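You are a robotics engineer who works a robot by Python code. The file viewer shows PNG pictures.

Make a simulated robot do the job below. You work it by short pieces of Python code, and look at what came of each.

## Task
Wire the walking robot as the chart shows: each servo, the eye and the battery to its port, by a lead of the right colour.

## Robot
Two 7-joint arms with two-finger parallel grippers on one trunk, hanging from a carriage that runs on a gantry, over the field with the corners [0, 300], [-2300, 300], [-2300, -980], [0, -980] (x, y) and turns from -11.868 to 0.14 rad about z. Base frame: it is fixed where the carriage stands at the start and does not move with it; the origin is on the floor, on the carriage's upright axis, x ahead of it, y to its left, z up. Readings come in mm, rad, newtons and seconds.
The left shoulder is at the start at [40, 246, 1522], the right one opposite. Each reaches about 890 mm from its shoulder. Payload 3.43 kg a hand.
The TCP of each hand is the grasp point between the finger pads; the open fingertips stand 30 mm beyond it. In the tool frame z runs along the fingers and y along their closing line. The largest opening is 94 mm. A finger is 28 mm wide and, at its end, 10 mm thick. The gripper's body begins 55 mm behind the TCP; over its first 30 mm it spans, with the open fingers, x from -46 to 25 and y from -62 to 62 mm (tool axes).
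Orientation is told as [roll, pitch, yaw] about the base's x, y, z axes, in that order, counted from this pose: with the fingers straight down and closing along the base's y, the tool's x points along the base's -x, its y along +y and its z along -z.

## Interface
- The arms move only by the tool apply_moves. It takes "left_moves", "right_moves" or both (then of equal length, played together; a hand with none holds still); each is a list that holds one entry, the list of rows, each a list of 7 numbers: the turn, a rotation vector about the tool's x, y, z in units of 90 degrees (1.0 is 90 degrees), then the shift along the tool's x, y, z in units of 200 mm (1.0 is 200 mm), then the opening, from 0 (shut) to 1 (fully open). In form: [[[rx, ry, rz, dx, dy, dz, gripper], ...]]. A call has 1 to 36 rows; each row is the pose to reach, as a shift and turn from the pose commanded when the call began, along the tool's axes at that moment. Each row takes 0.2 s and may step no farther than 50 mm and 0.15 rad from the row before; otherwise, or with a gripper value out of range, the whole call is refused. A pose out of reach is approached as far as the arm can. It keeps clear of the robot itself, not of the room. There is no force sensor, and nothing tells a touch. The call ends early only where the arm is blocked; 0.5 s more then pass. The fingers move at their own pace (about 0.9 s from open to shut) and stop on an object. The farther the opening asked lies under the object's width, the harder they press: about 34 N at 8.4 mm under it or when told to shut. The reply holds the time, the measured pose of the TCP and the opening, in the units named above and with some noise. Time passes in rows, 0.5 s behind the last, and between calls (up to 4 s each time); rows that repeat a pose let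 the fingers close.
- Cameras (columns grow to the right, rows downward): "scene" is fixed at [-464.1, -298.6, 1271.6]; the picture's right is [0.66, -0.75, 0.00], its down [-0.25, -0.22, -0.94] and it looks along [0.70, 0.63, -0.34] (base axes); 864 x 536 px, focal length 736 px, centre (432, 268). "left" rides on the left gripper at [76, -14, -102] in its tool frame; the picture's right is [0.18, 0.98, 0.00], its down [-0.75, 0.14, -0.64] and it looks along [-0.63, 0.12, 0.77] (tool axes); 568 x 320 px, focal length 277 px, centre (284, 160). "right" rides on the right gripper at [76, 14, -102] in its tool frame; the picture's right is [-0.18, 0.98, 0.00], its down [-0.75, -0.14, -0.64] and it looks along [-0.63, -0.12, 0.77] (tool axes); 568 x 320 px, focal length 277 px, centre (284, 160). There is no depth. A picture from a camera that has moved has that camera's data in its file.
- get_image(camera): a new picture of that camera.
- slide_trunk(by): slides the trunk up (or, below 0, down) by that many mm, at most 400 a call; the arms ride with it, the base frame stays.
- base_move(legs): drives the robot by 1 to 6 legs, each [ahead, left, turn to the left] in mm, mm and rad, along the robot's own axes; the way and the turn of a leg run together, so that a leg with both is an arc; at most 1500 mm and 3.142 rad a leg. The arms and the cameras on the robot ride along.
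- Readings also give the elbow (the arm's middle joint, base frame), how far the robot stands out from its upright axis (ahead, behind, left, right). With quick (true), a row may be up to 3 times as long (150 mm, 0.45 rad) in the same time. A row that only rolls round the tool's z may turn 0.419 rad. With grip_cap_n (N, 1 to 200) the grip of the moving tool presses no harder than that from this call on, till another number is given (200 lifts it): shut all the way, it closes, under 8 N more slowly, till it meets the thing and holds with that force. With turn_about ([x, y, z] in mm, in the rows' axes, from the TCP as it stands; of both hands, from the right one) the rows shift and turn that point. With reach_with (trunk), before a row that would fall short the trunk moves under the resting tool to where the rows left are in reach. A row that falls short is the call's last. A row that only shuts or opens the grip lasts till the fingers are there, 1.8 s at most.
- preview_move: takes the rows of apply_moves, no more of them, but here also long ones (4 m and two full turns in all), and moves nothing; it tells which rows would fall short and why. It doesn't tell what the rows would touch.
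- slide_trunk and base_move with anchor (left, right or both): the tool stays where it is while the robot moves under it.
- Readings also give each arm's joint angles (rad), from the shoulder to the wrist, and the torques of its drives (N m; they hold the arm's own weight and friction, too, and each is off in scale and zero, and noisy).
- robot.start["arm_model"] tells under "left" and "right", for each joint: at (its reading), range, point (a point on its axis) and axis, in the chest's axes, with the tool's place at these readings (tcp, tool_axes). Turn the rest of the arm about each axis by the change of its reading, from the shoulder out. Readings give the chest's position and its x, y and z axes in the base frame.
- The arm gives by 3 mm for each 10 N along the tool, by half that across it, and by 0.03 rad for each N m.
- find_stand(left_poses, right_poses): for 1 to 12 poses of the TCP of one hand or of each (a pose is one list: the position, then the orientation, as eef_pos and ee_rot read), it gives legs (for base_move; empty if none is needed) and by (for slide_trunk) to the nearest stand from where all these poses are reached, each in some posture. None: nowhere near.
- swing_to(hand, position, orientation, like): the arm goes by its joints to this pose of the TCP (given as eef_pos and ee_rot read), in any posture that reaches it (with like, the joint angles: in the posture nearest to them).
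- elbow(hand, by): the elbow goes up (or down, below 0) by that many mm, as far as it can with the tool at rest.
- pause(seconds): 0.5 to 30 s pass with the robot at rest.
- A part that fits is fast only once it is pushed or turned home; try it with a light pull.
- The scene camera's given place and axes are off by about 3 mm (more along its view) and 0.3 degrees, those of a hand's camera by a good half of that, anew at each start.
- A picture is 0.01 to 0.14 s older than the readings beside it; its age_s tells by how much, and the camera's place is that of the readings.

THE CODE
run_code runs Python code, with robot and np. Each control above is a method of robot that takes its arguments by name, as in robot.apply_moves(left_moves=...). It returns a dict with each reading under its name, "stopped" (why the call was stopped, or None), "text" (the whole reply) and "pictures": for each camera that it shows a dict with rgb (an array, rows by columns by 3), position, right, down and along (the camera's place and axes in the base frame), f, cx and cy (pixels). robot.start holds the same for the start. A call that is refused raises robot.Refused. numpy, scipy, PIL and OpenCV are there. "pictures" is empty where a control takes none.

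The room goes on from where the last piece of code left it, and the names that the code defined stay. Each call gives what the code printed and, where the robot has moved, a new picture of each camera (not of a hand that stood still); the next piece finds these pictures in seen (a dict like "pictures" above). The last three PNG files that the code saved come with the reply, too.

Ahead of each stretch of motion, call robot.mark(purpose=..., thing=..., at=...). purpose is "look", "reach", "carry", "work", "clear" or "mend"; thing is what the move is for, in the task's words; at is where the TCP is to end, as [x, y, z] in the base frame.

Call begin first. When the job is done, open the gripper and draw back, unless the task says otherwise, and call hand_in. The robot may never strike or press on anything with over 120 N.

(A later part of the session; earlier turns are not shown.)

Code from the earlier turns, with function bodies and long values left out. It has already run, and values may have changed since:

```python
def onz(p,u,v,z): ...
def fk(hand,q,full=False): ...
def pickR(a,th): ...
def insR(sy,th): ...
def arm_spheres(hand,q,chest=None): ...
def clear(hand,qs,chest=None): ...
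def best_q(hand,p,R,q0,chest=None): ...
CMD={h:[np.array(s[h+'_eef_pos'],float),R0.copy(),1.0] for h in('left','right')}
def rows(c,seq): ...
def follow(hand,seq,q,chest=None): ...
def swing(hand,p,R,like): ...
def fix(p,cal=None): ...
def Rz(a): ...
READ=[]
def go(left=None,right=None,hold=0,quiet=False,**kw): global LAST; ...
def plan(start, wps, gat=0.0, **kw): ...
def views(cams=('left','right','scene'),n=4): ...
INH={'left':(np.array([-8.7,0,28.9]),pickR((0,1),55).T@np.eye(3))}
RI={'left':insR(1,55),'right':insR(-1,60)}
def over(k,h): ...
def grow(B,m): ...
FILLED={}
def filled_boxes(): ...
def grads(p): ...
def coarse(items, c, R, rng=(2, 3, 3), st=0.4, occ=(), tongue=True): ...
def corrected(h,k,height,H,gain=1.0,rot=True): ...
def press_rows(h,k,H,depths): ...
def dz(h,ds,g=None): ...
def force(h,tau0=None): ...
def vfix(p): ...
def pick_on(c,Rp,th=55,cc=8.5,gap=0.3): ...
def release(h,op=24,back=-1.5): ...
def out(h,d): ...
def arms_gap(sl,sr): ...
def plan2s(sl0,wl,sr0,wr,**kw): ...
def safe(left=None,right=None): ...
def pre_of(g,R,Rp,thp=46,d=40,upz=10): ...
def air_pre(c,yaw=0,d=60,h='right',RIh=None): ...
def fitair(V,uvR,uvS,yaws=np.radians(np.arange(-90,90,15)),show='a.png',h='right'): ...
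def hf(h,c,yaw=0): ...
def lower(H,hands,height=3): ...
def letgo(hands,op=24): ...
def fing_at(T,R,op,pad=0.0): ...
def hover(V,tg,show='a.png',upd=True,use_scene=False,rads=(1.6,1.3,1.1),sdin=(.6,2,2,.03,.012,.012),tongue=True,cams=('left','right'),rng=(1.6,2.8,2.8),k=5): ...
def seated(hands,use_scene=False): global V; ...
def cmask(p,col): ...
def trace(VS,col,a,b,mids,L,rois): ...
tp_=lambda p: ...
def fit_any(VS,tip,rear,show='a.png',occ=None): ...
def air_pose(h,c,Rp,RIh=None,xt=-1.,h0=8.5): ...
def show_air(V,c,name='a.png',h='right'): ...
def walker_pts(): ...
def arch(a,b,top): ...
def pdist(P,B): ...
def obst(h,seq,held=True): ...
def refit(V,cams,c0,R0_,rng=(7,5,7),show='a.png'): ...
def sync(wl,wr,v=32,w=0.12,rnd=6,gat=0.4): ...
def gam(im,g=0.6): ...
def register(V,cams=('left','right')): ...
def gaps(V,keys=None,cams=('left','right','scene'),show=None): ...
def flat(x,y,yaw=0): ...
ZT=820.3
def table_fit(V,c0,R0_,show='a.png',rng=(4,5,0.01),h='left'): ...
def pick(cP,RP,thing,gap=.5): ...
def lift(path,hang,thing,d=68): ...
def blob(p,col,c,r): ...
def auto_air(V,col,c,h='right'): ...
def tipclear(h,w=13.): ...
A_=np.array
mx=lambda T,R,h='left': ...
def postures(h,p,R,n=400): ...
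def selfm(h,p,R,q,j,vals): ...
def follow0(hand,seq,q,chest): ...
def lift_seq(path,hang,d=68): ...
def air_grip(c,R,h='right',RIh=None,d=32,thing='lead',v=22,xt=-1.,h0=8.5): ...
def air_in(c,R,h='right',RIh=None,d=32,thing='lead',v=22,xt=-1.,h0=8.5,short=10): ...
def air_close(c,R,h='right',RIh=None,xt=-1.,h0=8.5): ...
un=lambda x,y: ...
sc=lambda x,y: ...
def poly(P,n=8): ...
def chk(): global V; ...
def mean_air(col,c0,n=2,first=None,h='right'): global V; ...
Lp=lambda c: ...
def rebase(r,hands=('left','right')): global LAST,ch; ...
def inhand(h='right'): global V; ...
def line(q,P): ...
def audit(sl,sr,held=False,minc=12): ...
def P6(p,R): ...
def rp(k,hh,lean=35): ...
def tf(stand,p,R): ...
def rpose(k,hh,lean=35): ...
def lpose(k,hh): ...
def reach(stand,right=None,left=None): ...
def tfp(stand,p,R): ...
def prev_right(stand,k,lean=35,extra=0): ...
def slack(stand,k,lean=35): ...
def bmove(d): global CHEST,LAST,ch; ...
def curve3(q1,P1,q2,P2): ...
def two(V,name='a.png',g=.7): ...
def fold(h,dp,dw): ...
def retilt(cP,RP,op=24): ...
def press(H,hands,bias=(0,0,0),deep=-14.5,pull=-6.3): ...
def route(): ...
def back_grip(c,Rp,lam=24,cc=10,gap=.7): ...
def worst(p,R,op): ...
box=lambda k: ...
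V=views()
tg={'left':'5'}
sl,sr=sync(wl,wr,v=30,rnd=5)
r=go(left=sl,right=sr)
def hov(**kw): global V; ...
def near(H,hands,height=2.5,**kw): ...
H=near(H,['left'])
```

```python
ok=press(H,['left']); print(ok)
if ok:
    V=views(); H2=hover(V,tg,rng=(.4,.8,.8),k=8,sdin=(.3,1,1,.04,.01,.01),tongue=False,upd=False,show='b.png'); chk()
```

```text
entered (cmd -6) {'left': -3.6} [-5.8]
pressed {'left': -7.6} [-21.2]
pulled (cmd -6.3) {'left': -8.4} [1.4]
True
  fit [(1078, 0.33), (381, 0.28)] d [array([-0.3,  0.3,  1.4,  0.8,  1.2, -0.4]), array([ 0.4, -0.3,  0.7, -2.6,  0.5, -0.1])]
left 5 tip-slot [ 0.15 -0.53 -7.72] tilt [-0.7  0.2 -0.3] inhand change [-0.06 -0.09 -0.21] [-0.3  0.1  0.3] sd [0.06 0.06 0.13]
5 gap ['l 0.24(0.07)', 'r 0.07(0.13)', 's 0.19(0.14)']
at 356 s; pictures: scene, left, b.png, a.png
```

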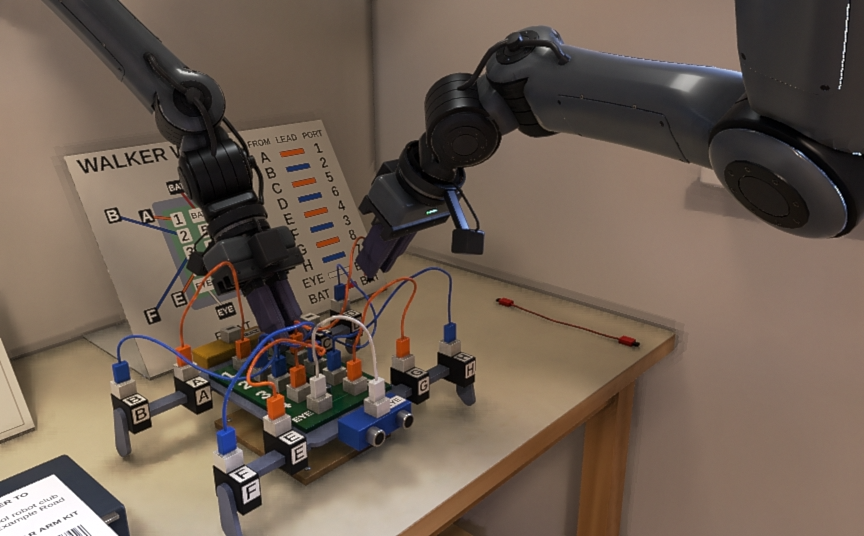

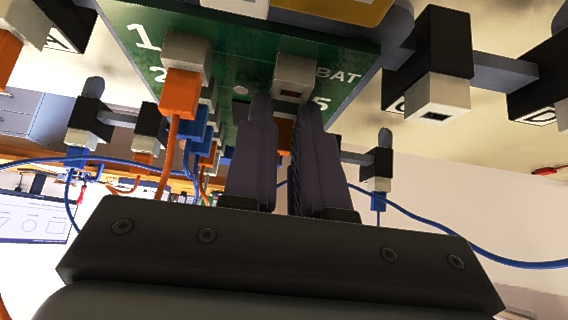

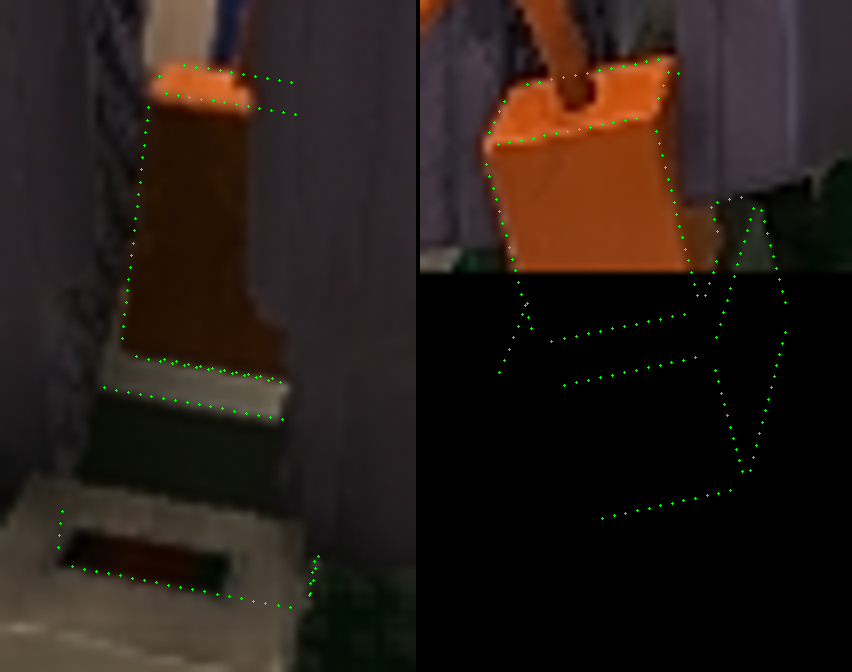

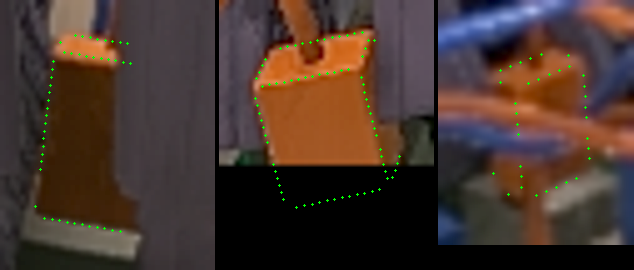

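```python
def route():
    wl=[(out('left',55)[0]+[3,0,0],CMD['left'][1],None),(A_([-6,402,988.]),RI['left'],None),(A_([-8,420,978.]),RI['left'],None),(A_([-10,427,968.]),RI['left'],None)]
    wr=[hf('right',(77,292,984)),hf('right',(66,325,982)),hf('right',(53,358,964)),hf('right',over('C',22))]
    return sync(wl,wr,v=24,rnd=4)
sl,sr=route(); audit(sl,sr,'right',minc=9); safe(sl+[sl[-1]]*3,sr+[hf('right',over('C',d))[:2]+(0.,) for d in(5,-8,-17)])
letgo(['left'],op=23)
sl,sr=route(); safe(sl,sr)
tg={'right':'C'}
robot.mark(purpose='carry',thing='orange lead to C',at=sr[-1][0].tolist())
r=go(left=sl,right=sr); print(r['left_elbow'])
```

```text
left 8 True margin 0.52 j4 {'wallx': 444, 'wally': 20, 'sill': 468, 'chart': 24, 'table': 87, 'walker': -6}
left walker [ 0 17 35 42 43 38 31 28]
left A1 [10 21 33 40 48 54 59 62]
right 8 True margin 0.19 j2 {'wallx': 340, 'wally': 338, 'sill': 265, 'chart': 195, 'table': 123, 'walker': 30}
right walker [79 81 80 69 53 39 28 24]
right G8 [41 40 35 22  4  9 10 10]
right H7 [34 32 28 16  0  6  6  6]
right D6 [25 24 21 19 19 19 20 19]
hands gap [63 73 69 64 53 44 39 38] 
plug dist [113 107 101  94  84  76  72  71]
both: every row is in reach
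arms gap [67 75 85 80 70 62 58 56]
l [-10.2 425.9 966.6] err [-0.2 -1.1 -1.4] [-4.  2. -0.] op 22.7 q [ 1.    1.54 -1.87  1.9  -0.59  0.33  0.24]
r [ 48.6 343.2 972.5] err [-1.4  0.1 -0.5] [ 4. -3. -4.] op 12.8 q [ 0.7  -0.21 -1.38  1.19 -0.79 -0.57  0.76]
t 358.7 chest [-261.5, 43.5, 1438.4]
[-195.4, 629.1, 1406.8]
at 359 s; pictures: scene, right, left
```

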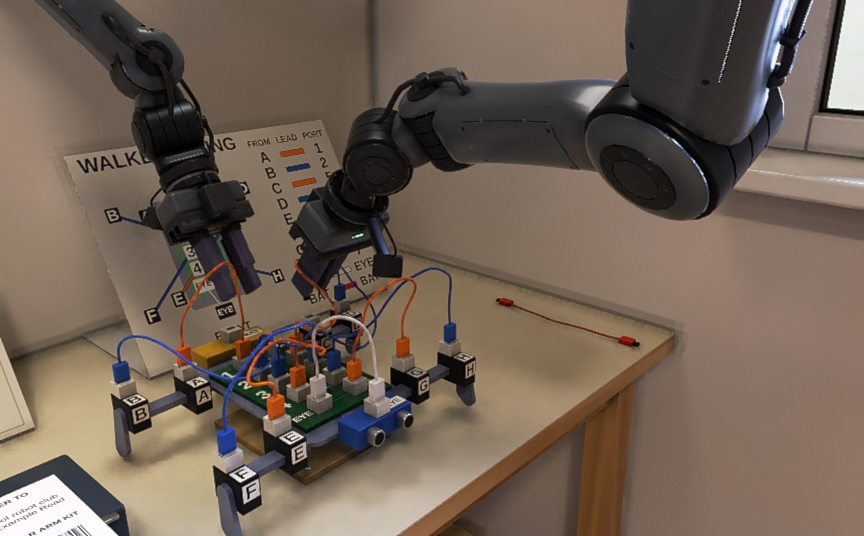

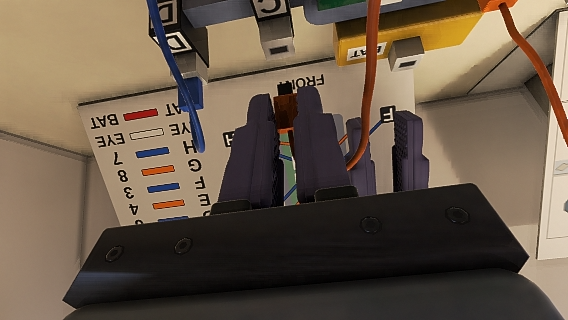

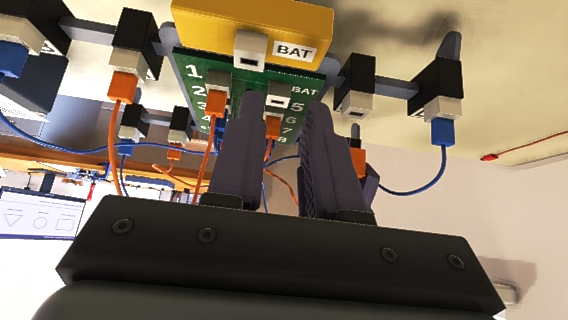

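```python
H=hov(sdin=(.6,2,2,.05,.012,.012),rng=(1.6,3.2,3.6)); tipclear('right')
safe(right=[(*corrected('right','C',hh,H),0.0) for hh in(12,2.5,-6,-15,-17)])
```

```text
fit [(810, 0.29), (467, 0.28)] d [array([-0.7,  2.5,  0.9, -0.1, -0.3, -1.2]), array([ 1.1,  1.6,  0.6, -2.1,  0.8,  1.4])]
right C tip-slot [-0.59  1.93 21.93] tilt [-0.3  0.3 -0.1] inhand change [-0.28  0.17  0.25] [-0.4 -0.1  0.5] sd [0.05 0.06 0.13]
right in tool [-2.   0.3 32.8] finger over the socket top when home: 6.7 lowest 3.2 at -13.7
at 359 s; pictures: scene, a.png
```

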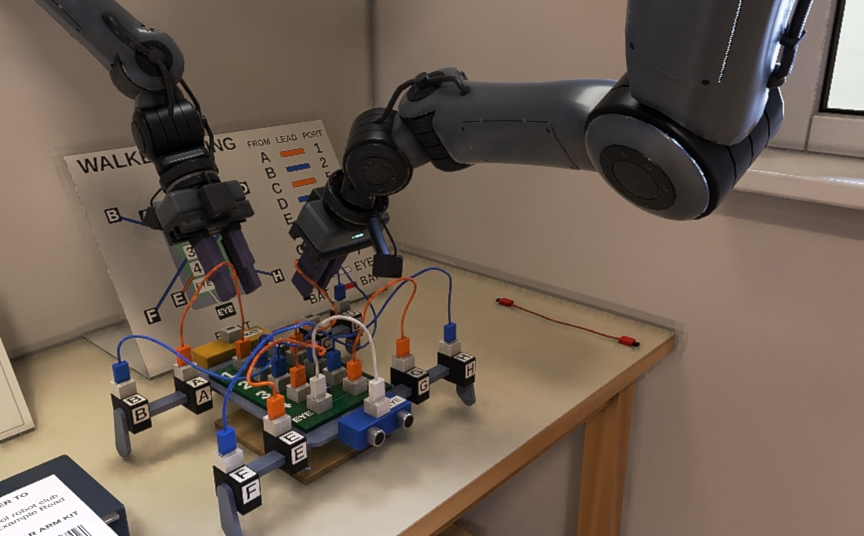

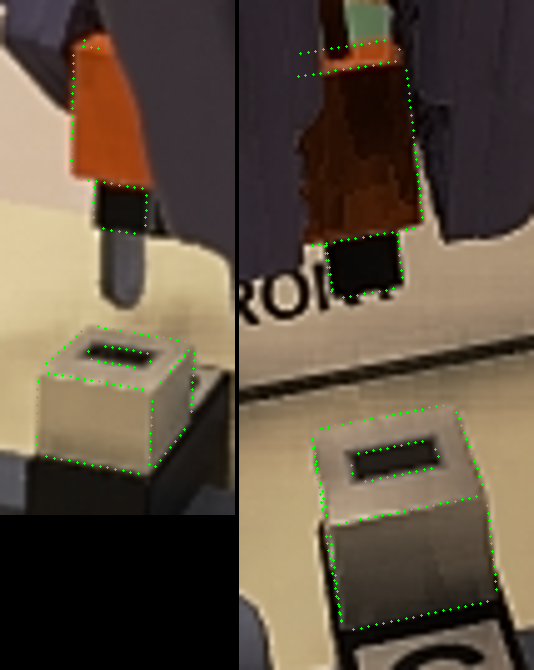

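```python
H=near(H,['right'])
```

```text
l [-10.2 425.7 966.6] err [-0.2 -1.3 -1.4] [-0.  1.  0.] op 22.7 q [ 1.    1.54 -1.87  1.9  -0.59  0.33  0.24]
r [ 50.2 340.7 952.4] err [-0.1 -0.2 -1.1] [ 4. -1. -0.] op 12.8 q [ 0.68 -0.2  -1.41  1.15 -0.73 -0.54  0.71]
t 359.8 chest [-261.5, 43.4, 1438.4]
  fit [(829, 0.29), (569, 0.32)] d [array([-0.6,  2.5,  1. , -2.5,  0.1, -1.5]), array([ 1.5,  0.3,  0.5, -4.6, -0.9, -0.9])]
right C tip-slot [ 1.66 -1.94  1.76] tilt [-0.7  0.2 -0.2] inhand change [0.02 0.01 0.02] [-0.5  0.2  0.2] sd [0.04 0.05 0.1 ]
at 360 s; pictures: scene, right, a.png
```

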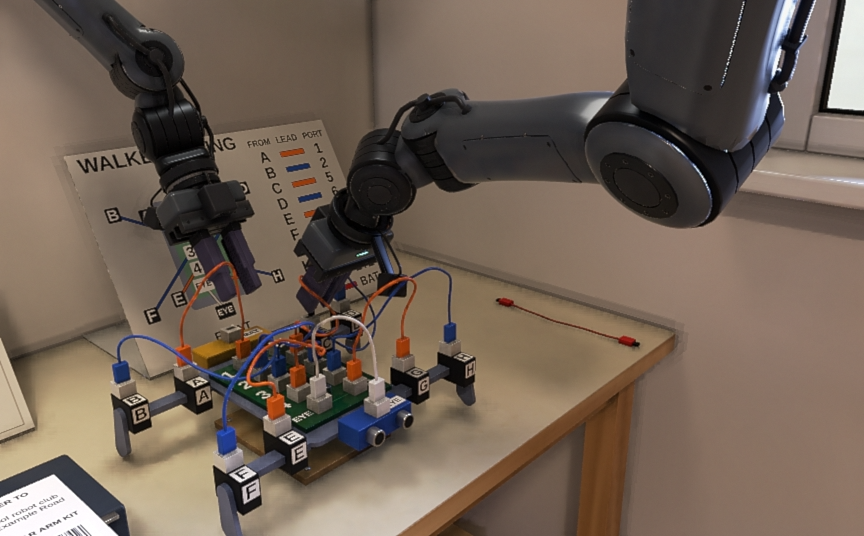

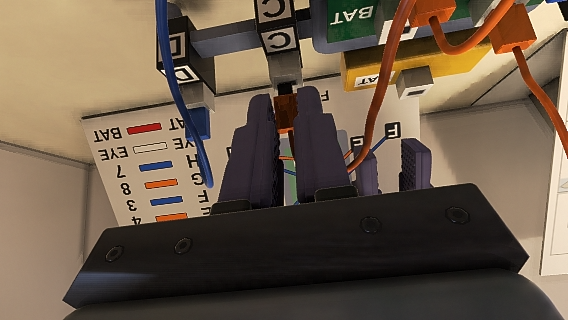

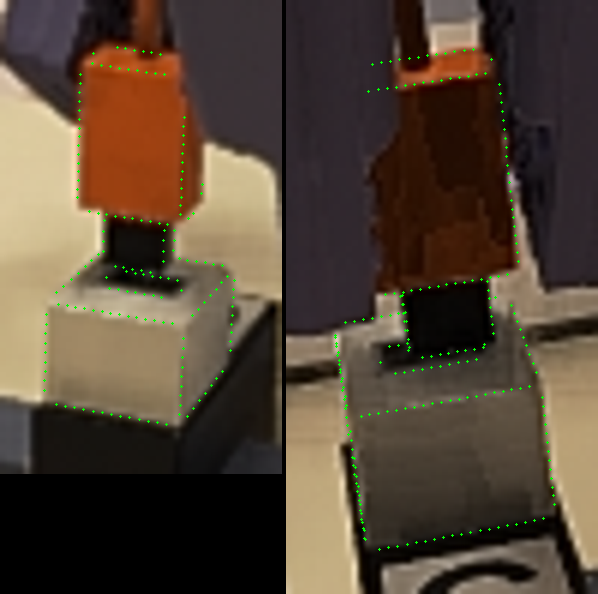

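```python
p,R=corrected('right','C',1.5,H,rot=False); r=go(right=[(p,R,0.0)],hold=1)
H=hov(rng=(.4,.8,.8),k=6,sdin=(.3,.4,.4,.01,.01,.01))
if np.abs(H['right'][2][:2]).max()<1.4:
    ok=press(H,['right']); print(ok)
    if ok: chk(); gaps(V,['5','1','A','D'])
```

```text
l [-10.3 425.9 966.7] err [-0.3 -1.1 -1.3] [-0.  1.  0.] op 22.7 q [ 1.    1.54 -1.87  1.9  -0.59  0.33  0.24]
r [ 49.3 341.5 953.6] err [ 0.6 -1.3  0.4] [ 4. -1. -0.] op 12.8 q [ 0.68 -0.2  -1.41  1.15 -0.73 -0.55  0.72]
t 360.4 chest [-261.5, 43.6, 1438.4]
  fit [(822, 0.29), (575, 0.3)] d [array([-0.6,  2.5,  0.8, -2.5,  0.5, -1.6]), array([ 0.7,  1.6, -0.1, -4.2, -0.3, -0.3])]
right C tip-slot [-0.18  0.37  2.47] tilt [-0.1 -0.1 -0.1] inhand change [-0.1  -0.07 -0.02] [ 0.6 -0.1 -0.3] sd [0.04 0.05 0.1 ]
entered (cmd -6) {'right': -2.8} [-7.5]
pressed {'right': -7.0} [-8.0]
pulled (cmd -6.3) {'right': -6.8} [-1.6]
True
C gap ['l 0.33(0.10)', 'r 0.30(0.08)']
5 gap ['l 0.26(0.10)', 'r 0.63(0.08)', 's 0.06(0.15)']
1 gap ['l 0.37(0.09)', 'r 0.11(0.07)', 's 0.15(0.14)']
A gap ['l 0.12(0.08)', 's -0.01(0.14)']
D gap ['l 0.19(0.09)', 'r 0.28(0.07)']
at 363 s; pictures: scene, right, a.png
```

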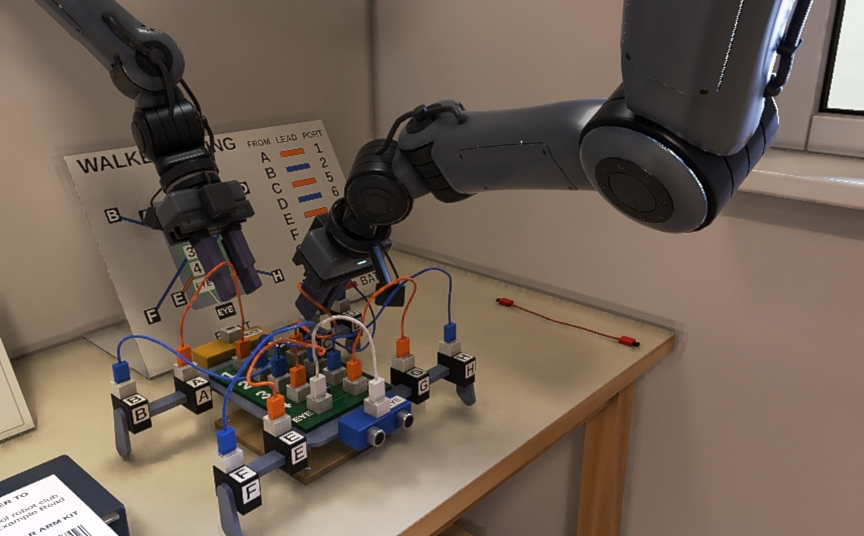

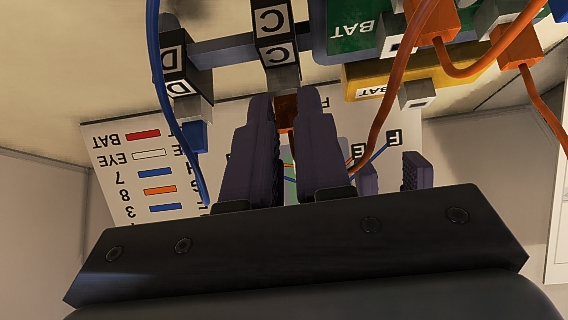

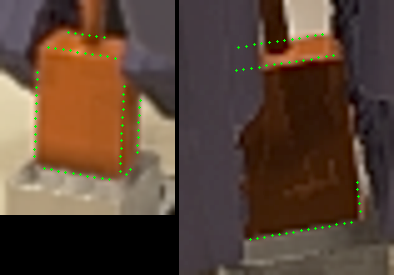

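```python
FILLED.pop('C'); V=views(n=6)
H2=hover(V,tg,rng=(.4,.8,.8),k=8,sdin=(.3,1,1,.04,.01,.01),tongue=False,upd=False,show='b.png'); FILLED['C']='orange'
print([(a['t'],a['right_eef_pos'],a['right_joint torques'][:4]) for a in READ[-4:]], CMD['right'][0])
```

```text
fit [(828, 0.29), (620, 0.29)] d [array([-0.1,  1.5, -0.1, -2.5,  1.7, -2.9]), array([ 0.8,  0.5, -0.9, -4.5,  0.4, -0.5])]
right C tip-slot [ 0.17  0.33 -7.53] tilt [ 0.9 -0.1 -0.5] inhand change [-0.07 -0.1   0.12] [1.  0.2 0.2] sd [0.04 0.05 0.09]
[(360.4, [49.3, 341.5, 953.6], [13.08, -15.74, 4.27, 4.81]), (361.8, [49.7, 341.9, 948.3], [10.78, -12.41, 2.34, 2.4]), (362.6, [49.7, 341.8, 944.1], [8.94, -8.82, 0.71, 1.7]), (363.3, [49.4, 342.2, 944.3], [12.88, -17.86, 2.9, 5.03])] [ 48.86 342.17 944.43]
at 363 s; pictures: b.png
```

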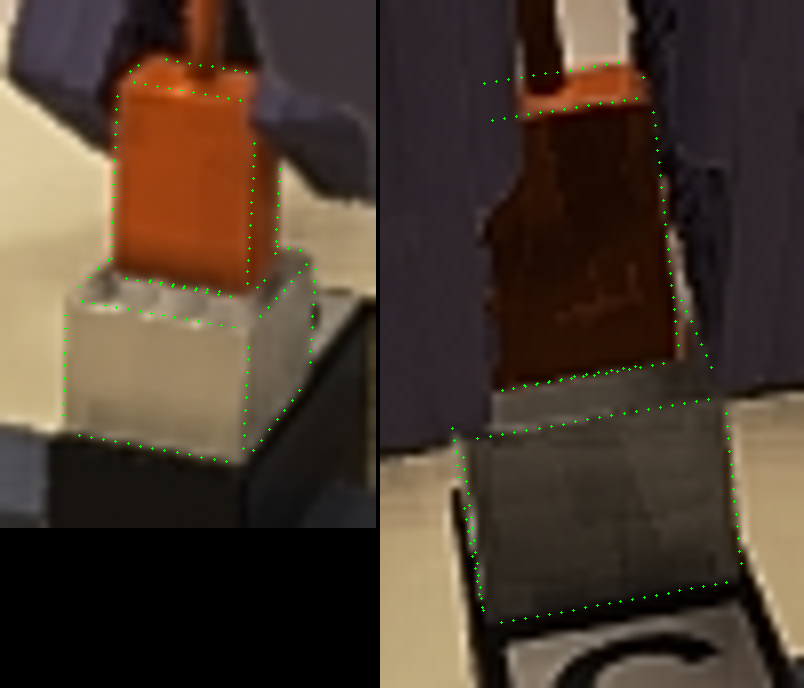

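```python
def route():
    wl=[(A_([-4,432,982.]),RI['left'],None),(A_([6,436,998.]),pickR((0,1),-28),None)]
    wr=[(CMD['right'][0]+[1,-20,62],CMD['right'][1],None),(A_([58,292,1048.]),RI['right'],None)]
    return sync(wl,wr,v=24,rnd=4)
sl,sr=route(); audit(sl,sr,minc=9); safe(sl,sr)
letgo(['right'],op=23)
sl,sr=route(); safe(sl,sr)
r=go(left=sl,right=sr); print(r['left_elbow'])
```

```text
left 7 True margin 0.52 j4 {'wallx': 433, 'wally': 19, 'sill': 511, 'chart': 25, 'table': 120, 'walker': 27}
left walker [30 34 40 46 53 58 61]
right 7 True margin 0.20 j2 {'wallx': 354, 'wally': 342, 'sill': 294, 'chart': 189, 'table': 104, 'walker': 11}
right walker [  3  20  42  65  86 100 106]
right G8 [ 0  0  7 16 35 50 57]
right H7 [ 0  0  4 12 31 46 53]
right D6 [16 18 25 35 50 63 69]
hands gap [ 40  42  52  68  86  98 104] 
plug dist [ 76  76  81  92 106 117 122]
both: every row is in reach
arms gap [ 60  63  71  84  98 109 114]
l [  4.7 435.4 996.5] err [-1.3 -0.6 -1.5] [ 1. -4.  2.] op 22.7 q [ 1.06  1.58 -1.79  1.98 -0.74  0.2   0.3 ]
r [  58.   292.1 1048.7] err [0.  0.1 0.7] [-3. -2.  4.] op 22.6 q [ 0.75 -0.09 -1.24  1.49 -1.09 -0.67  1.  ]
t 365.9 chest [-261.6, 44.5, 1439.1]
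[-203.5, 631.6, 1419.8]
at 366 s; pictures: scene, right, left
```

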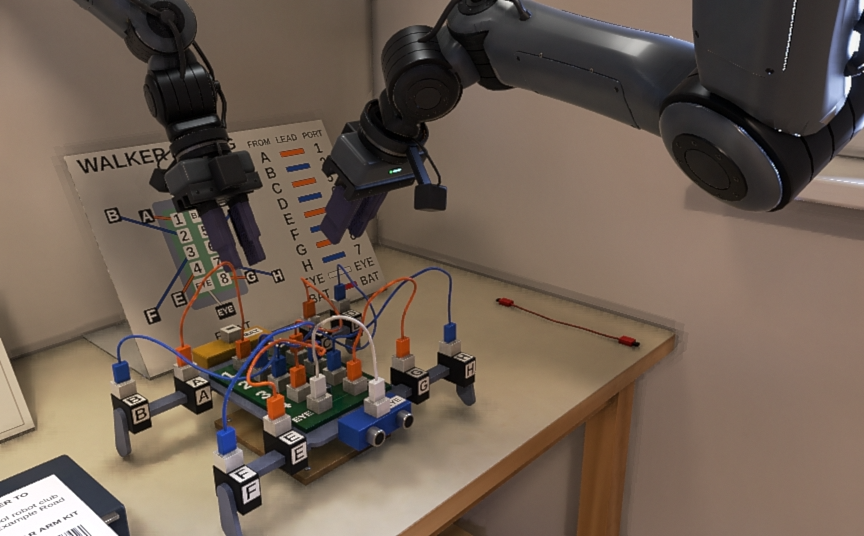

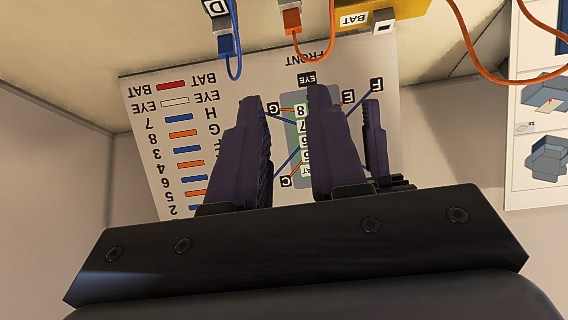

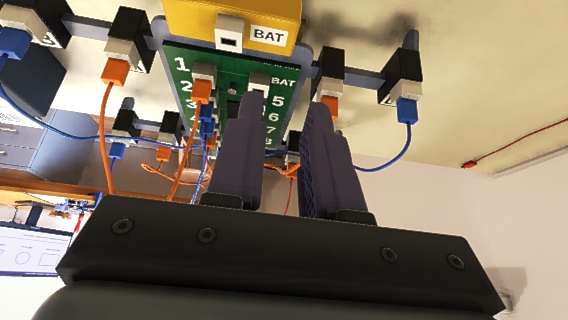

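```python
V=views(); S=fix(V['scene']); cR=onz(S,505.5,302,ZT+4); print(cR)
ch=A_(LAST['chest position']); cP,RP=flat(412,329,0)
def red_path(start,yw,off):
    RG=Rz(np.radians(yw)); gL,RL=pick_on(cP-off*RG[:,0],RG,gap=.5); preL,Rp_=pre_of(gL,RL,RG,thp=48,d=32)
    s=plan(start,[(A_([305,375,985.]),Rz(np.radians(yw/2))@pickR((0,1),5),None),(preL,Rp_,24+2*off)],v=36,gat=.3)
    s2=plan(list(s[-1]),[(gL,RL,None)],v=15); return s,s2
for db in(150,190,225):
    for yw,off in((0,0),(-7,10),(-10,15)):
        st=[CMD['left'][0]+[db,0,0],CMD['left'][1],CMD['left'][2]]; s,s2=red_path(st,yw,off); c2=ch+[db,0,0]; o=[]
        for f in(lambda *a:follow(*a)[0],follow0):
            qs=f('left',s+s2,LAST['left_joint angles'],c2); o.append((clear('left',qs,c2)['wallx'],qs[-1,3].round(2),np.abs(qs[:,4]).max().round(2)))
        print(db,yw,off,o)
```

```text
[412.33 332.55 824.3 ]
150 0 0 [(25, np.float64(0.38), np.float64(1.38)), (25, np.float64(0.06), np.float64(1.45))]
150 -7 10 [(48, np.float64(0.42), np.float64(1.39)), (48, np.float64(0.04), np.float64(1.45))]
150 -10 15 [(57, np.float64(0.37), np.float64(1.4)), (57, np.float64(0.04), np.float64(1.45))]
190 0 0 [(13, np.float64(0.43), np.float64(1.44)), (13, np.float64(0.04), np.float64(1.47))]
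190 -7 10 [(40, np.float64(0.24), np.float64(1.43)), (48, np.float64(0.06), np.float64(1.47))]
190 -10 15 [(57, np.float64(0.42), np.float64(1.43)), (57, np.float64(0.43), np.float64(1.47))]
225 0 0 [(1, np.float64(0.21), np.float64(1.47)), (9, np.float64(0.04), np.float64(1.47))]
225 -7 10 [(47, np.float64(0.59), np.float64(1.47)), (48, np.float64(0.6), np.float64(1.47))]
225 -10 15 [(57, np.float64(0.71), np.float64(1.47)), (57, np.float64(0.72), np.float64(1.47))]
at 366 s; pictures: none, as the robot has not moved
```

```python
RI['right']=insR(-1,62)
RG=Rz(np.radians(-7)); gL,RL=pick_on(cP-10*RG[:,0],RG,gap=.5); preL,Rp_=pre_of(gL,RL,RG,thp=48,d=32)
robot.mark(purpose='reach',thing='red lead',at=gL.tolist())
r=bmove([205,-5])
wl=[(A_([255,425,1000.]),pickR((0,1),-20),None),(A_([335,360,975.]),Rz(-.07)@pickR((0,1),12),None),(preL,Rp_,44)]
wr=[(A_([255,190,1020.]),insR(-1,57),None),(A_([245,95,955.]),RI['right'],None),(A_([245,65,925.]),RI['right'],44)]
sl,sr=sync(wl,wr,v=36,rnd=5); audit(sl,sr,minc=15)
s2=plan(list(sl[-1]),[(gL,RL,None)],v=15); safe(sl+s2,sr+[sr[-1]]*len(s2))
```

```text
moved [204.   -4.3   1.3] turn 0.00010000000000000026 [-55.7, 41.0, 0.006]
l [209.1 432.6 997.2] err [-0.9  0.9 -0.8] [-1. -3.  0.] op 22.7 q [ 1.06  1.58 -1.79  1.98 -0.74  0.2   0.3 ]
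r [ 262.2  289.3 1047.9] err [ 0.2  1.6 -0.1] [-3. -2.  4.] op 22.6 q [ 0.75 -0.09 -1.24  1.49 -1.09 -0.67  1.  ]
t 367.7 chest [-57.6, 40.2, 1440.4]
left 15 True margin 0.04 j5 {'wallx': 50, 'wally': 23, 'sill': -17, 'chart': 51, 'table': 32, 'walker': 91}
left walker [ 94 103 116 130 143 158 162 176 185 193 202 207 206 208 209]
right 15 True margin 0.36 j2 {'wallx': 151, 'wally': 407, 'sill': 91, 'chart': 290, 'table': 75, 'walker': 102}
right walker [169 152 136 126 121 118 106 103 102 103 104 106 108 109 110]
hands gap [113 134 163 187 198 204 200 195 181 154 123  90  68  54  47] 
plug dist [129 147 174 199 212 224 238 253 260 261 262 265 268 271 272]
both: every row is in reach
arms gap [122 140 167 191 200 202 201 198 186 162 133 107  87  71  64]
Traceback (most recent call last):
  File "code226", line 7, in <module>
    sl,sr=sync(wl,wr,v=36,rnd=5); audit(sl,sr,minc=15)
                                  ~~~~~^^^^^^^^^^^^^^^
  File "code156", line 13, in audit
    assert not bad,bad
           ^^^^^^^
AssertionError: [('left', 'sill', -17)]
at 368 s; pictures: scene, right, left
```

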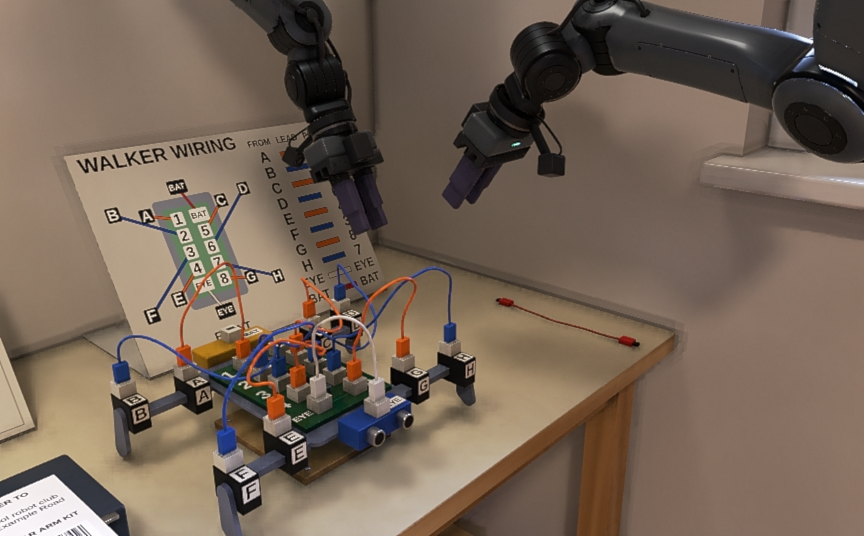

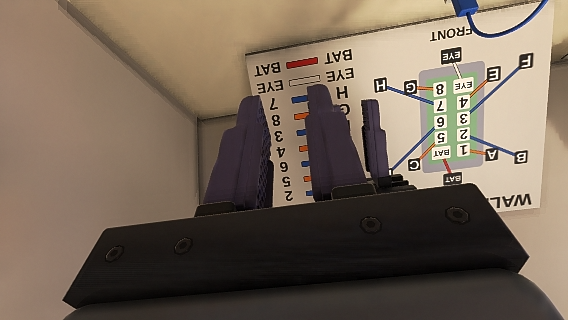

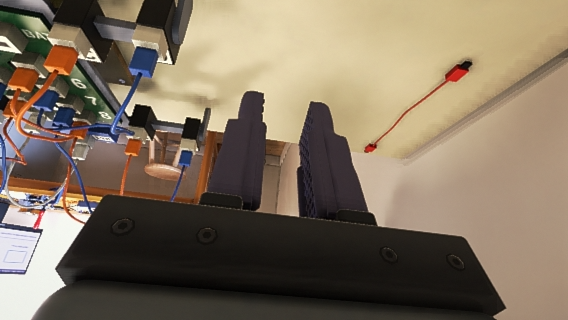

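```python
ch=A_(LAST['chest position']); q0=A_(LAST['left_joint angles'])
V=views(); cP,RP=table_fit(V,*flat(412,329,0),rng=(6,8,.01))
RG=Rz(np.radians(-5)); gL,RL=pick_on(cP-8*RG[:,0],RG,gap=.5); preL,Rp_=pre_of(gL,RL,RG,thp=48,d=32)
pW=A_([235,50,925.]); qr=follow0('right',plan(CMD['right'],[(A_([250,190,1020.]),insR(-1,57),None),(pW,RI['right'],None)],v=36),LAST['right_joint angles'],ch)[-1]; Bs=arm_spheres('right',qr,ch)
cand={}
for q,c in selfm('left',preL,Rp_,A_([0.6,0.4,-1.3,1.1,-0.7,-1.5,-0.1]),4,[-.9,-.7,-.5,-.3]):
    QQ=[q0+(q-q0)*u for u in np.linspace(0,1,13)]; P=[(fk('left',x)[0]+ch).round() for x in QQ]
    gap=min((lambda A:(np.linalg.norm(A[:,None,:3]-Bs[None,:,:3],axis=2)-A[:,None,3]-Bs[None,:,3]).min())(arm_spheres('left',x,ch)) for x in QQ)
    qg=follow0('left',plan([preL,Rp_,.4],[(gL,RL,None)],v=12),q,ch)
    print(q.round(2),round(c,2),clear('left',QQ,ch),'gap',round(gap),'\n   ',[p.tolist() for p in P[2:12:2]],'\n   grasp',qg[-1].round(2),clear('left',qg,ch)); cand[round(q[4],1)]=q
```

```text
fit [(64, 0.27)] sd [0.11 0.14 0.05] [0.1 0.1 0.8]
plug [410.51 330.37 823.84] yaw -0.6
[ 0.47  0.24 -0.84  1.09 -0.9  -1.83 -0.12] 0.0 {'wallx': 4, 'wally': 23, 'sill': 49, 'chart': 46, 'table': 32, 'walker': 87} gap 95 
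    [[302.0, 446.0, 957.0], [385.0, 435.0, 933.0], [441.0, 409.0, 917.0], [463.0, 374.0, 905.0], [447.0, 335.0, 891.0]] 
   grasp [ 0.58  0.22 -1.08  0.86 -0.81 -1.71 -0.07] {'wallx': 44, 'wally': 303, 'sill': 51, 'chart': 185, 'table': 2, 'walker': 175}
[ 0.46  0.28 -0.89  1.15 -0.7  -1.82 -0.28] 0.0 {'wallx': 4, 'wally': 23, 'sill': 49, 'chart': 47, 'table': 32, 'walker': 87} gap 95 
    [[304.0, 442.0, 957.0], [387.0, 429.0, 932.0], [445.0, 401.0, 917.0], [467.0, 368.0, 905.0], [450.0, 332.0, 891.0]] 
   grasp [ 0.55  0.24 -1.09  0.92 -0.63 -1.73 -0.23] {'wallx': 44, 'wally': 293, 'sill': 51, 'chart': 185, 'table': 2, 'walker': 171}
[ 0.45  0.3  -0.94  1.19 -0.5  -1.81 -0.44] 0.0 {'wallx': 4, 'wally': 23, 'sill': 49, 'chart': 48, 'table': 32, 'walker': 87} gap 95 
    [[306.0, 439.0, 957.0], [391.0, 424.0, 933.0], [449.0, 396.0, 918.0], [472.0, 364.0, 906.0], [454.0, 330.0, 892.0]] 
   grasp [ 0.54  0.27 -1.12  0.96 -0.45 -1.74 -0.38] {'wallx': 44, 'wally': 285, 'sill': 51, 'chart': 185, 'table': 2, 'walker': 163}
[ 0.46  0.32 -1.    1.21 -0.3  -1.81 -0.59] 0.0 {'wallx': 2, 'wally': 23, 'sill': 49, 'chart': 49, 'table': 32, 'walker': 87} gap 95 
    [[308.0, 436.0, 957.0], [395.0, 420.0, 933.0], [455.0, 392.0, 920.0], [477.0, 362.0, 908.0], [458.0, 330.0, 893.0]] 
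   grasp [ 0.53  0.28 -1.16  0.99 -0.27 -1.74 -0.53] {'wallx': 44, 'wally': 279, 'sill': 51, 'chart': 185, 'table': 2, 'walker': 157}
at 368 s; pictures: a.png
```

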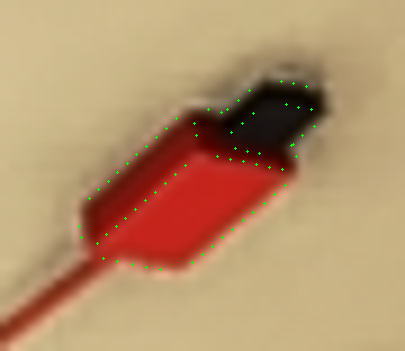

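```python
RG=Rz(np.radians(-3)); gL,RL=pick_on(cP,RG,gap=.5); preL,Rp_=pre_of(gL,RL,RG,thp=48,d=32)
mid=preL+[-72,2,26]; Rm=RG@pickR((0,1),42)
cand={}
for q,c in selfm('left',mid,Rm,A_([0.4,0.3,-.9,1.3,-0.7,-1.8,-0.2]),4,[-.7,-.5,-.3]):
    QQ=[q0+(q-q0)*u for u in np.linspace(0,1,13)]; P=[(fk('left',x)[0]+ch).round() for x in QQ]
    gap=min((lambda A:(np.linalg.norm(A[:,None,:3]-Bs[None,:,:3],axis=2)-A[:,None,3]-Bs[None,:,3]).min())(arm_spheres('left',x,ch)) for x in QQ)
    s=plan([mid,Rm,.4],[(preL,Rp_,None),(gL,RL,None)],v=20)
    print(q.round(2),round(c,2),clear('left',QQ,ch),'gap',round(gap),'\n   ',[p.tolist() for p in P[2:12:2]]); cand[round(q[4],1)]=q
    for f in(lambda *a:follow(*a)[0],follow0):
        qg=f('left',s,q,ch); print('   grasp',qg[-1].round(2),clear('left',qg,ch))
```

```text
[ 0.2   0.34 -0.66  1.52 -0.7  -1.94 -0.35] 0.0 {'wallx': 56, 'wally': 23, 'sill': 81, 'chart': 49, 'table': 57, 'walker': 87} gap 82 
    [[291.0, 422.0, 961.0], [361.0, 390.0, 940.0], [407.0, 352.0, 929.0], [420.0, 322.0, 923.0], [396.0, 303.0, 914.0]]
   grasp [ 0.55  0.25 -1.14  0.93 -0.25 -1.73 -0.55] {'wallx': 33, 'wally': 255, 'sill': 54, 'chart': 188, 'table': 2, 'walker': 144}
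   grasp [ 0.58  0.21 -1.08  0.84 -0.63 -1.71 -0.23] {'wallx': 33, 'wally': 269, 'sill': 54, 'chart': 188, 'table': 2, 'walker': 143}
[ 0.22  0.39 -0.75  1.55 -0.5  -1.92 -0.48] 0.0 {'wallx': 56, 'wally': 23, 'sill': 81, 'chart': 49, 'table': 57, 'walker': 87} gap 82 
    [[292.0, 421.0, 961.0], [363.0, 390.0, 940.0], [410.0, 354.0, 930.0], [423.0, 324.0, 923.0], [398.0, 306.0, 914.0]]
   grasp [ 0.55  0.25 -1.15  0.93 -0.2  -1.73 -0.58] {'wallx': 33, 'wally': 249, 'sill': 54, 'chart': 188, 'table': 2, 'walker': 144}
   grasp [ 0.56  0.23 -1.1   0.89 -0.46 -1.72 -0.37] {'wallx': 33, 'wally': 256, 'sill': 54, 'chart': 188, 'table': 2, 'walker': 144}
[ 0.24  0.43 -0.84  1.56 -0.3  -1.91 -0.61] 0.0 {'wallx': 52, 'wally': 23, 'sill': 81, 'chart': 49, 'table': 57, 'walker': 87} gap 82 
    [[294.0, 421.0, 961.0], [367.0, 391.0, 941.0], [414.0, 356.0, 931.0], [427.0, 328.0, 924.0], [400.0, 309.0, 915.0]]
   grasp [ 0.54  0.25 -1.17  0.94 -0.14 -1.73 -0.63] {'wallx': 33, 'wally': 243, 'sill': 54, 'chart': 188, 'table': 2, 'walker': 144}
   grasp [ 0.55  0.24 -1.13  0.92 -0.29 -1.73 -0.51] {'wallx': 33, 'wally': 246, 'sill': 54, 'chart': 188, 'table': 2, 'walker': 144}
at 368 s; pictures: none, as the robot has not moved
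```

```python
qT={round(q[4],1):q for q,c in selfm('left',preL,Rp_,A_([0.5,0.3,-.9,1.15,-0.7,-1.8,-0.2]),4,[-.9,-.6])}
for pm,tm in(([250,330,960],0),([260,300,950],12),([280,290,940],25),([240,280,960],10)):
    s=plan(CMD['left'],[(A_(pm,float),RG@pickR((0,1),tm),None)],v=36); q1=follow0('left',s,q0,ch)[-1]
    for k,q in qT.items():
        QQ=[q1+(q-q1)*u for u in np.linspace(0,1,13)]; P=[(fk('left',x)[0]+ch).round().astype(int) for x in QQ]
        print(pm,tm,q1.round(1),k,clear('left',QQ,ch),'\n     ',[p.tolist() for p in P[2:13:2]])
```

```text
[250, 330, 960] 0 [ 1.1  1.1 -1.8  2.1 -1.1 -0.5  0.8] -0.9 {'wallx': -7, 'wally': 79, 'sill': 44, 'chart': 181, 'table': 32, 'walker': 102} 
      [[344, 313, 949], [417, 297, 947], [464, 287, 944], [479, 287, 933], [460, 290, 910], [408, 288, 880]]
[250, 330, 960] 0 [ 1.1  1.1 -1.8  2.1 -1.1 -0.5  0.8] -0.6 {'wallx': -4, 'wally': 79, 'sill': 44, 'chart': 181, 'table': 32, 'walker': 102} 
      [[342, 306, 947], [415, 285, 944], [462, 275, 941], [479, 277, 930], [461, 284, 909], [408, 288, 880]]
[260, 300, 950] 12 [ 1.1  0.8 -1.9  2.  -1.3 -0.6  1.2] -0.9 {'wallx': 0, 'wally': 143, 'sill': 31, 'chart': 216, 'table': 32, 'walker': 107} 
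      [[342, 257, 942], [409, 230, 942], [454, 224, 942], [472, 238, 932], [457, 263, 910], [408, 288, 880]]
[260, 300, 950] 12 [ 1.1  0.8 -1.9  2.  -1.3 -0.6  1.2] -0.6 {'wallx': 3, 'wally': 143, 'sill': 29, 'chart': 216, 'table': 32, 'walker': 107} 
      [[338, 250, 938], [404, 219, 937], [451, 212, 937], [471, 228, 929], [458, 257, 908], [408, 288, 880]]
[280, 290, 940] 25 [ 1.3  0.5 -2.1  1.8 -1.5 -0.5  1.4] -0.9 {'wallx': 5, 'wally': 228, 'sill': 3, 'chart': 216, 'table': 32, 'walker': 109} 
      [[342, 216, 927], [399, 171, 928], [444, 161, 932], [466, 185, 926], [456, 233, 908], [408, 288, 880]]
[280, 290, 940] 25 [ 1.3  0.5 -2.1  1.8 -1.5 -0.5  1.4] -0.6 {'wallx': 8, 'wally': 228, 'sill': 3, 'chart': 216, 'table': 32, 'walker': 109} 
      [[337, 210, 921], [392, 159, 921], [439, 148, 925], [465, 174, 922], [457, 227, 905], [408, 288, 880]]
[240, 280, 960] 10 [ 1.2  0.8 -1.9  2.1 -1.4 -0.6  1.3] -0.9 {'wallx': 1, 'wally': 147, 'sill': 28, 'chart': 216, 'table': 32, 'walker': 92} 
      [[326, 235, 950], [398, 209, 950], [449, 207, 949], [471, 226, 938], [458, 257, 913], [408, 288, 880]]
[240, 280, 960] 10 [ 1.2  0.8 -1.9  2.1 -1.4 -0.6  1.3] -0.6 {'wallx': 5, 'wally': 147, 'sill': 25, 'chart': 216, 'table': 32, 'walker': 92} 
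      [[322, 228, 947], [393, 198, 946], [445, 194, 944], [469, 215, 934], [458, 251, 911], [408, 288, 880]]
at 368 s; pictures: none, as the robot has not moved
```

```python
for pm,tm in(([320,370,960],0),([335,345,945],15),([345,320,930],25)):
    Rm=RG@pickR((0,1),tm); pm=A_(pm,float)
    qs_,_=best_q('left',pm,Rm,[.6,.8,-1.2,1.7,-.3,-1.1,0],ch)
    for q,c in selfm('left',pm,Rm,qs_,4,[-.5,-.1]):
        QQ=[q0+(q-q0)*u for u in np.linspace(0,1,13)]; P=[(fk('left',x)[0]+ch).round().astype(int) for x in QQ]
        s=plan([pm,Rm,.4],[(preL,Rp_,None),(gL,RL,None)],v=25); o=[]
        for f in(lambda *a:follow(*a)[0],follow0):
            qg=f('left',s,q,ch); cc=clear('left',qg,ch); o.append((round(qg[-1,4],2),cc['wallx'],cc['sill']))
        cand[(tm,round(q[4],1))]=(pm,Rm,q)
        print(pm,tm,q.round(2),round(c,2),clear('left',QQ,ch),'\n     ',[p.tolist() for p in P[2:13:2]],o)
```

```text
[320. 370. 960.] 0 [ 1.82  0.67 -2.79  1.9  -0.5  -0.1   0.99] 0.0 {'wallx': 120, 'wally': 23, 'sill': 250, 'chart': 49, 'table': 93, 'walker': 85} 
      [[225, 383, 977], [237, 346, 962], [248, 326, 951], [263, 323, 945], [286, 338, 947], [320, 370, 960]] [(np.float64(-1.27), 18, -13), (np.float64(-1.44), 34, -17)]
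[320. 370. 960.] 0 [ 1.89  0.32 -3.14  1.92 -0.1  -0.05  1.22] 0.0 {'wallx': 120, 'wally': 23, 'sill': 231, 'chart': 49, 'table': 76, 'walker': 72} 
      [[224, 354, 969], [226, 298, 950], [227, 273, 936], [237, 279, 927], [266, 315, 931], [320, 370, 960]] [(np.float64(-1.27), 18, -13), (np.float64(-1.44), 34, -17)]
[335. 345. 945.] 15 [ 1.78  0.18 -2.93  1.84 -0.5  -0.1   1.42] 0.0 {'wallx': 106, 'wally': 23, 'sill': 187, 'chart': 49, 'table': 64, 'walker': 65} 
      [[220, 356, 966], [220, 302, 943], [222, 276, 927], [235, 279, 916], [272, 306, 919], [335, 345, 945]] [(np.float64(-1.27), 18, -14), (np.float64(-1.4), 35, -17)]
[335. 345. 945.] 15 [ 1.8  -0.17 -3.27  1.86 -0.1  -0.04  1.66] 0.0 {'wallx': 106, 'wally': 23, 'sill': 188, 'chart': 49, 'table': 43, 'walker': 24} 
      [[213, 327, 957], [196, 257, 930], [181, 233, 909], [191, 252, 895], [242, 298, 901], [335, 345, 945]] [(np.float64(-1.27), 18, -14), (np.float64(-1.4), 35, -17)]
[345. 320. 930.] 25 [ 0.02  0.33 -0.32  1.74 -0.5  -1.79 -0.82] 0.0 {'wallx': 28, 'wally': 23, 'sill': 133, 'chart': 49, 'table': 79, 'walker': 87} 
      [[303, 395, 976], [381, 339, 971], [432, 293, 978], [450, 278, 981], [424, 293, 964], [345, 320, 930]] [(np.float64(-0.27), 33, 57), (np.float64(-0.39), 33, 57)]
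[345. 320. 930.] 25 [ 0.03  0.41 -0.46  1.76 -0.1  -1.78 -1.07] 0.0 {'wallx': 21, 'wally': 23, 'sill': 135, 'chart': 49, 'table': 79, 'walker': 87} 
      [[308, 396, 976], [389, 343, 973], [441, 302, 981], [457, 290, 982], [427, 303, 964], [345, 320, 930]] [(np.float64(-0.07), 33, 57), (np.float64(-0.1), 33, 57)]
at 368 s; pictures: none, as the robot has not moved
```

```python
mid=preL+[-55,2,10]; Rm=RG@pickR((0,1),48)
q,c=selfm('left',mid,Rm,A_([0.3,0.3,-.8,1.4,-0.7,-1.85,-0.3]),4,[-.7])[0]
QQ=[q0+(q-q0)*u for u in np.linspace(0,1,25)]; cc=clear('left',QQ,ch); print(q.round(2),c,cc)
pW=A_([232,50,925.])
sr=plan(CMD['right'],[(A_([250,190,1020.]),insR(-1,57),None),(A_([238,85,960.]),RI['right'],None),(pW,RI['right'],44)],v=36,gat=.4)
sl=[(CMD['left'][0],CMD['left'][1],30/94)]*len(sr); audit(sl,sr); safe(sl,sr)
qr=follow0('right',sr,LAST['right_joint angles'],ch)[-1]; Bs=arm_spheres('right',qr,ch)
gap=min((lambda A:(np.linalg.norm(A[:,None,:3]-Bs[None,:,:3],axis=2)-A[:,None,3]-Bs[None,:,3]).min())(arm_spheres('left',x,ch)) for x in QQ); print('gap',gap)
assert cc['wallx']>36 and cc['sill']>40 and gap>40 and c<.1
r=go(left=sl,right=sr,quiet=True)
r=swing('left',mid,Rm,q); READ.append({k:v for k,v in r.items() if k!='pictures'})
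V=views(); cP,RP=table_fit(V,cP,RP)
```

```text
[ 0.31  0.32 -0.8   1.34 -0.7  -1.94 -0.27] 4.6534403121967683e-26 {'wallx': 40, 'wally': 23, 'sill': 65, 'chart': 49, 'table': 42, 'walker': 87}
left 10 True margin 0.53 j4 {'wallx': 229, 'wally': 22, 'sill': 391, 'chart': 48, 'table': 147, 'walker': 86}
left walker [86 86 86 86 86 86 86 86 86 86]
right 10 True margin 0.36 j2 {'wallx': 151, 'wally': 406, 'sill': 100, 'chart': 290, 'table': 78, 'walker': 99}
right walker [169 152 134 122 107 105 101 102 107 111]
hands gap [113 135 163 193 222 253 283 309 328 337] 
plug dist [131 152 179 209 238 268 298 325 344 352]
both: every row is in reach
arms gap [124 145 173 202 231 260 290 315 334 342]
gap 72.32121360419544
Traceback (most recent call last):
  File "code231", line 11, in <module>
    r=swing('left',mid,Rm,q); READ.append({k:v for k,v in r.items() if k!='pictures'})
  File "code12", line 12, in swing
    r=robot.swing_to(hand=hand,position=[float(v) for v in p],orientation=R2e(R).tolist(),like=[float(v) for v in like])
Refused: it found no way there; nothing moved
at 370 s; pictures: scene, right, left
```

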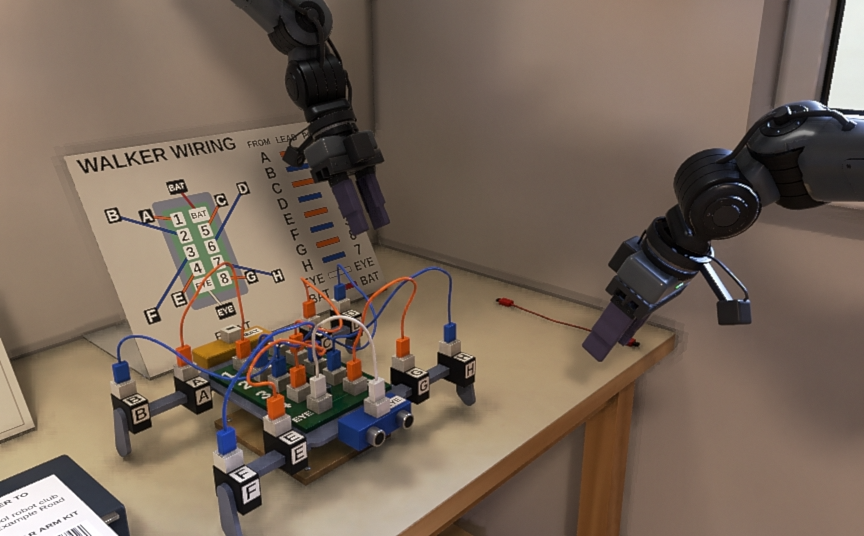

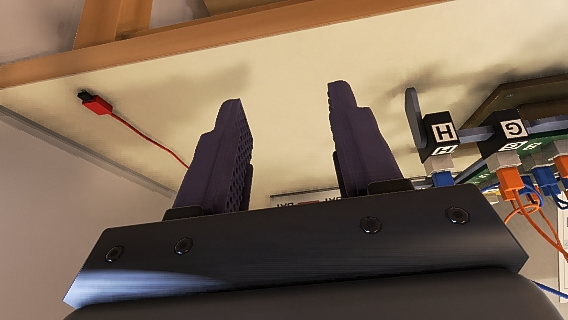

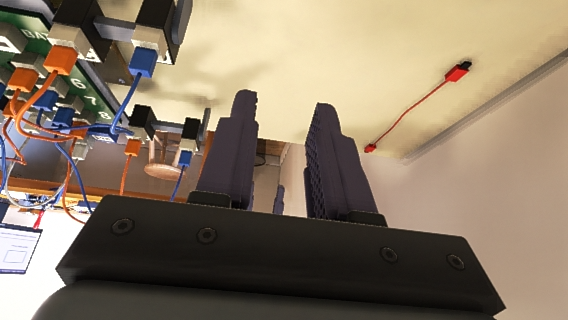

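```python
ch=A_(LAST['chest position']); q0=A_(LAST['left_joint angles'])
def red_try(th,yw,off,pv=True):
    RG=Rz(np.radians(yw)); gL,RL=pick_on(cP-off*RG[:,0],RG,th=th,gap=.5); preL,Rp_=pre_of(gL,RL,RG,thp=th-8,d=22,upz=16)
    s=plan(CMD['left'],[(A_([320,380,965.]),Rz(np.radians(yw/2))@pickR((0,1),5),None),(preL,Rp_,None)],v=36)
    s2=plan(list(s[-1]),[(gL,RL,None)],v=15); o=[]
    for f in(lambda *a:follow(*a)[0],follow0):
        qs=f('left',s+s2,q0,ch); c=clear('left',qs,ch); gp=min((lambda A:(np.linalg.norm(A[:,None,:3]-Bs[None,:,:3],axis=2)-A[:,None,3]-Bs[None,:,3]).min())(arm_spheres('left',x,ch)) for x in qs[-6:])
        o.append((c['wallx'],c['sill'],round(gp),qs[-1].round(1).tolist()))
    return o,(robot.preview_move(left_moves=[rows(CMD['left'],s+s2)])['text'][:110] if pv else '')
for th,yw,off in((55,-14,18),(55,-20,22),(48,-7,10),(48,-12,16),(44,-7,10),(44,-3,0)):
    print(th,yw,off,*red_try(th,yw,off))
```

```text
55 -14 18 [(68, 14, 62, [1.0, -0.1, -2.4, 0.7, -1.4, -0.6, 1.0]), (68, 13, 68, [1.0, -0.0, -2.3, 0.7, -1.4, -0.6, 1.0])] every row is in reach
55 -20 22 [(80, 33, 55, [1.0, -0.0, -2.4, 0.9, -1.4, -0.7, 1.0]), (80, 31, 63, [1.0, 0.0, -2.3, 0.9, -1.4, -0.8, 1.0])] every row is in reach
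48 -7 10 [(47, 15, 102, [1.0, -0.0, -2.3, 0.7, -1.4, -0.5, 1.0]), (37, 26, 115, [1.0, 0.0, -2.1, 0.7, -1.4, -0.7, 0.9])] every row is in reach
48 -12 16 [(61, 25, 92, [1.1, 0.0, -2.3, 0.9, -1.4, -0.5, 1.0]), (54, 33, 107, [1.0, 0.1, -2.1, 0.8, -1.4, -0.7, 0.9])] every row is in reach
44 -7 10 [(45, 30, 116, [1.1, 0.1, -2.2, 0.9, -1.4, -0.5, 1.0]), (35, 41, 124, [1.0, 0.1, -2.0, 0.8, -1.4, -0.7, 0.9])] every row is in reach
44 -3 0 [(26, 28, 129, [1.0, 0.0, -2.2, 0.7, -1.4, -0.4, 0.9]), (18, 39, 135, [1.0, 0.1, -2.0, 0.7, -1.4, -0.6, 0.9])] every row is in reach
at 370 s; pictures: scene
```

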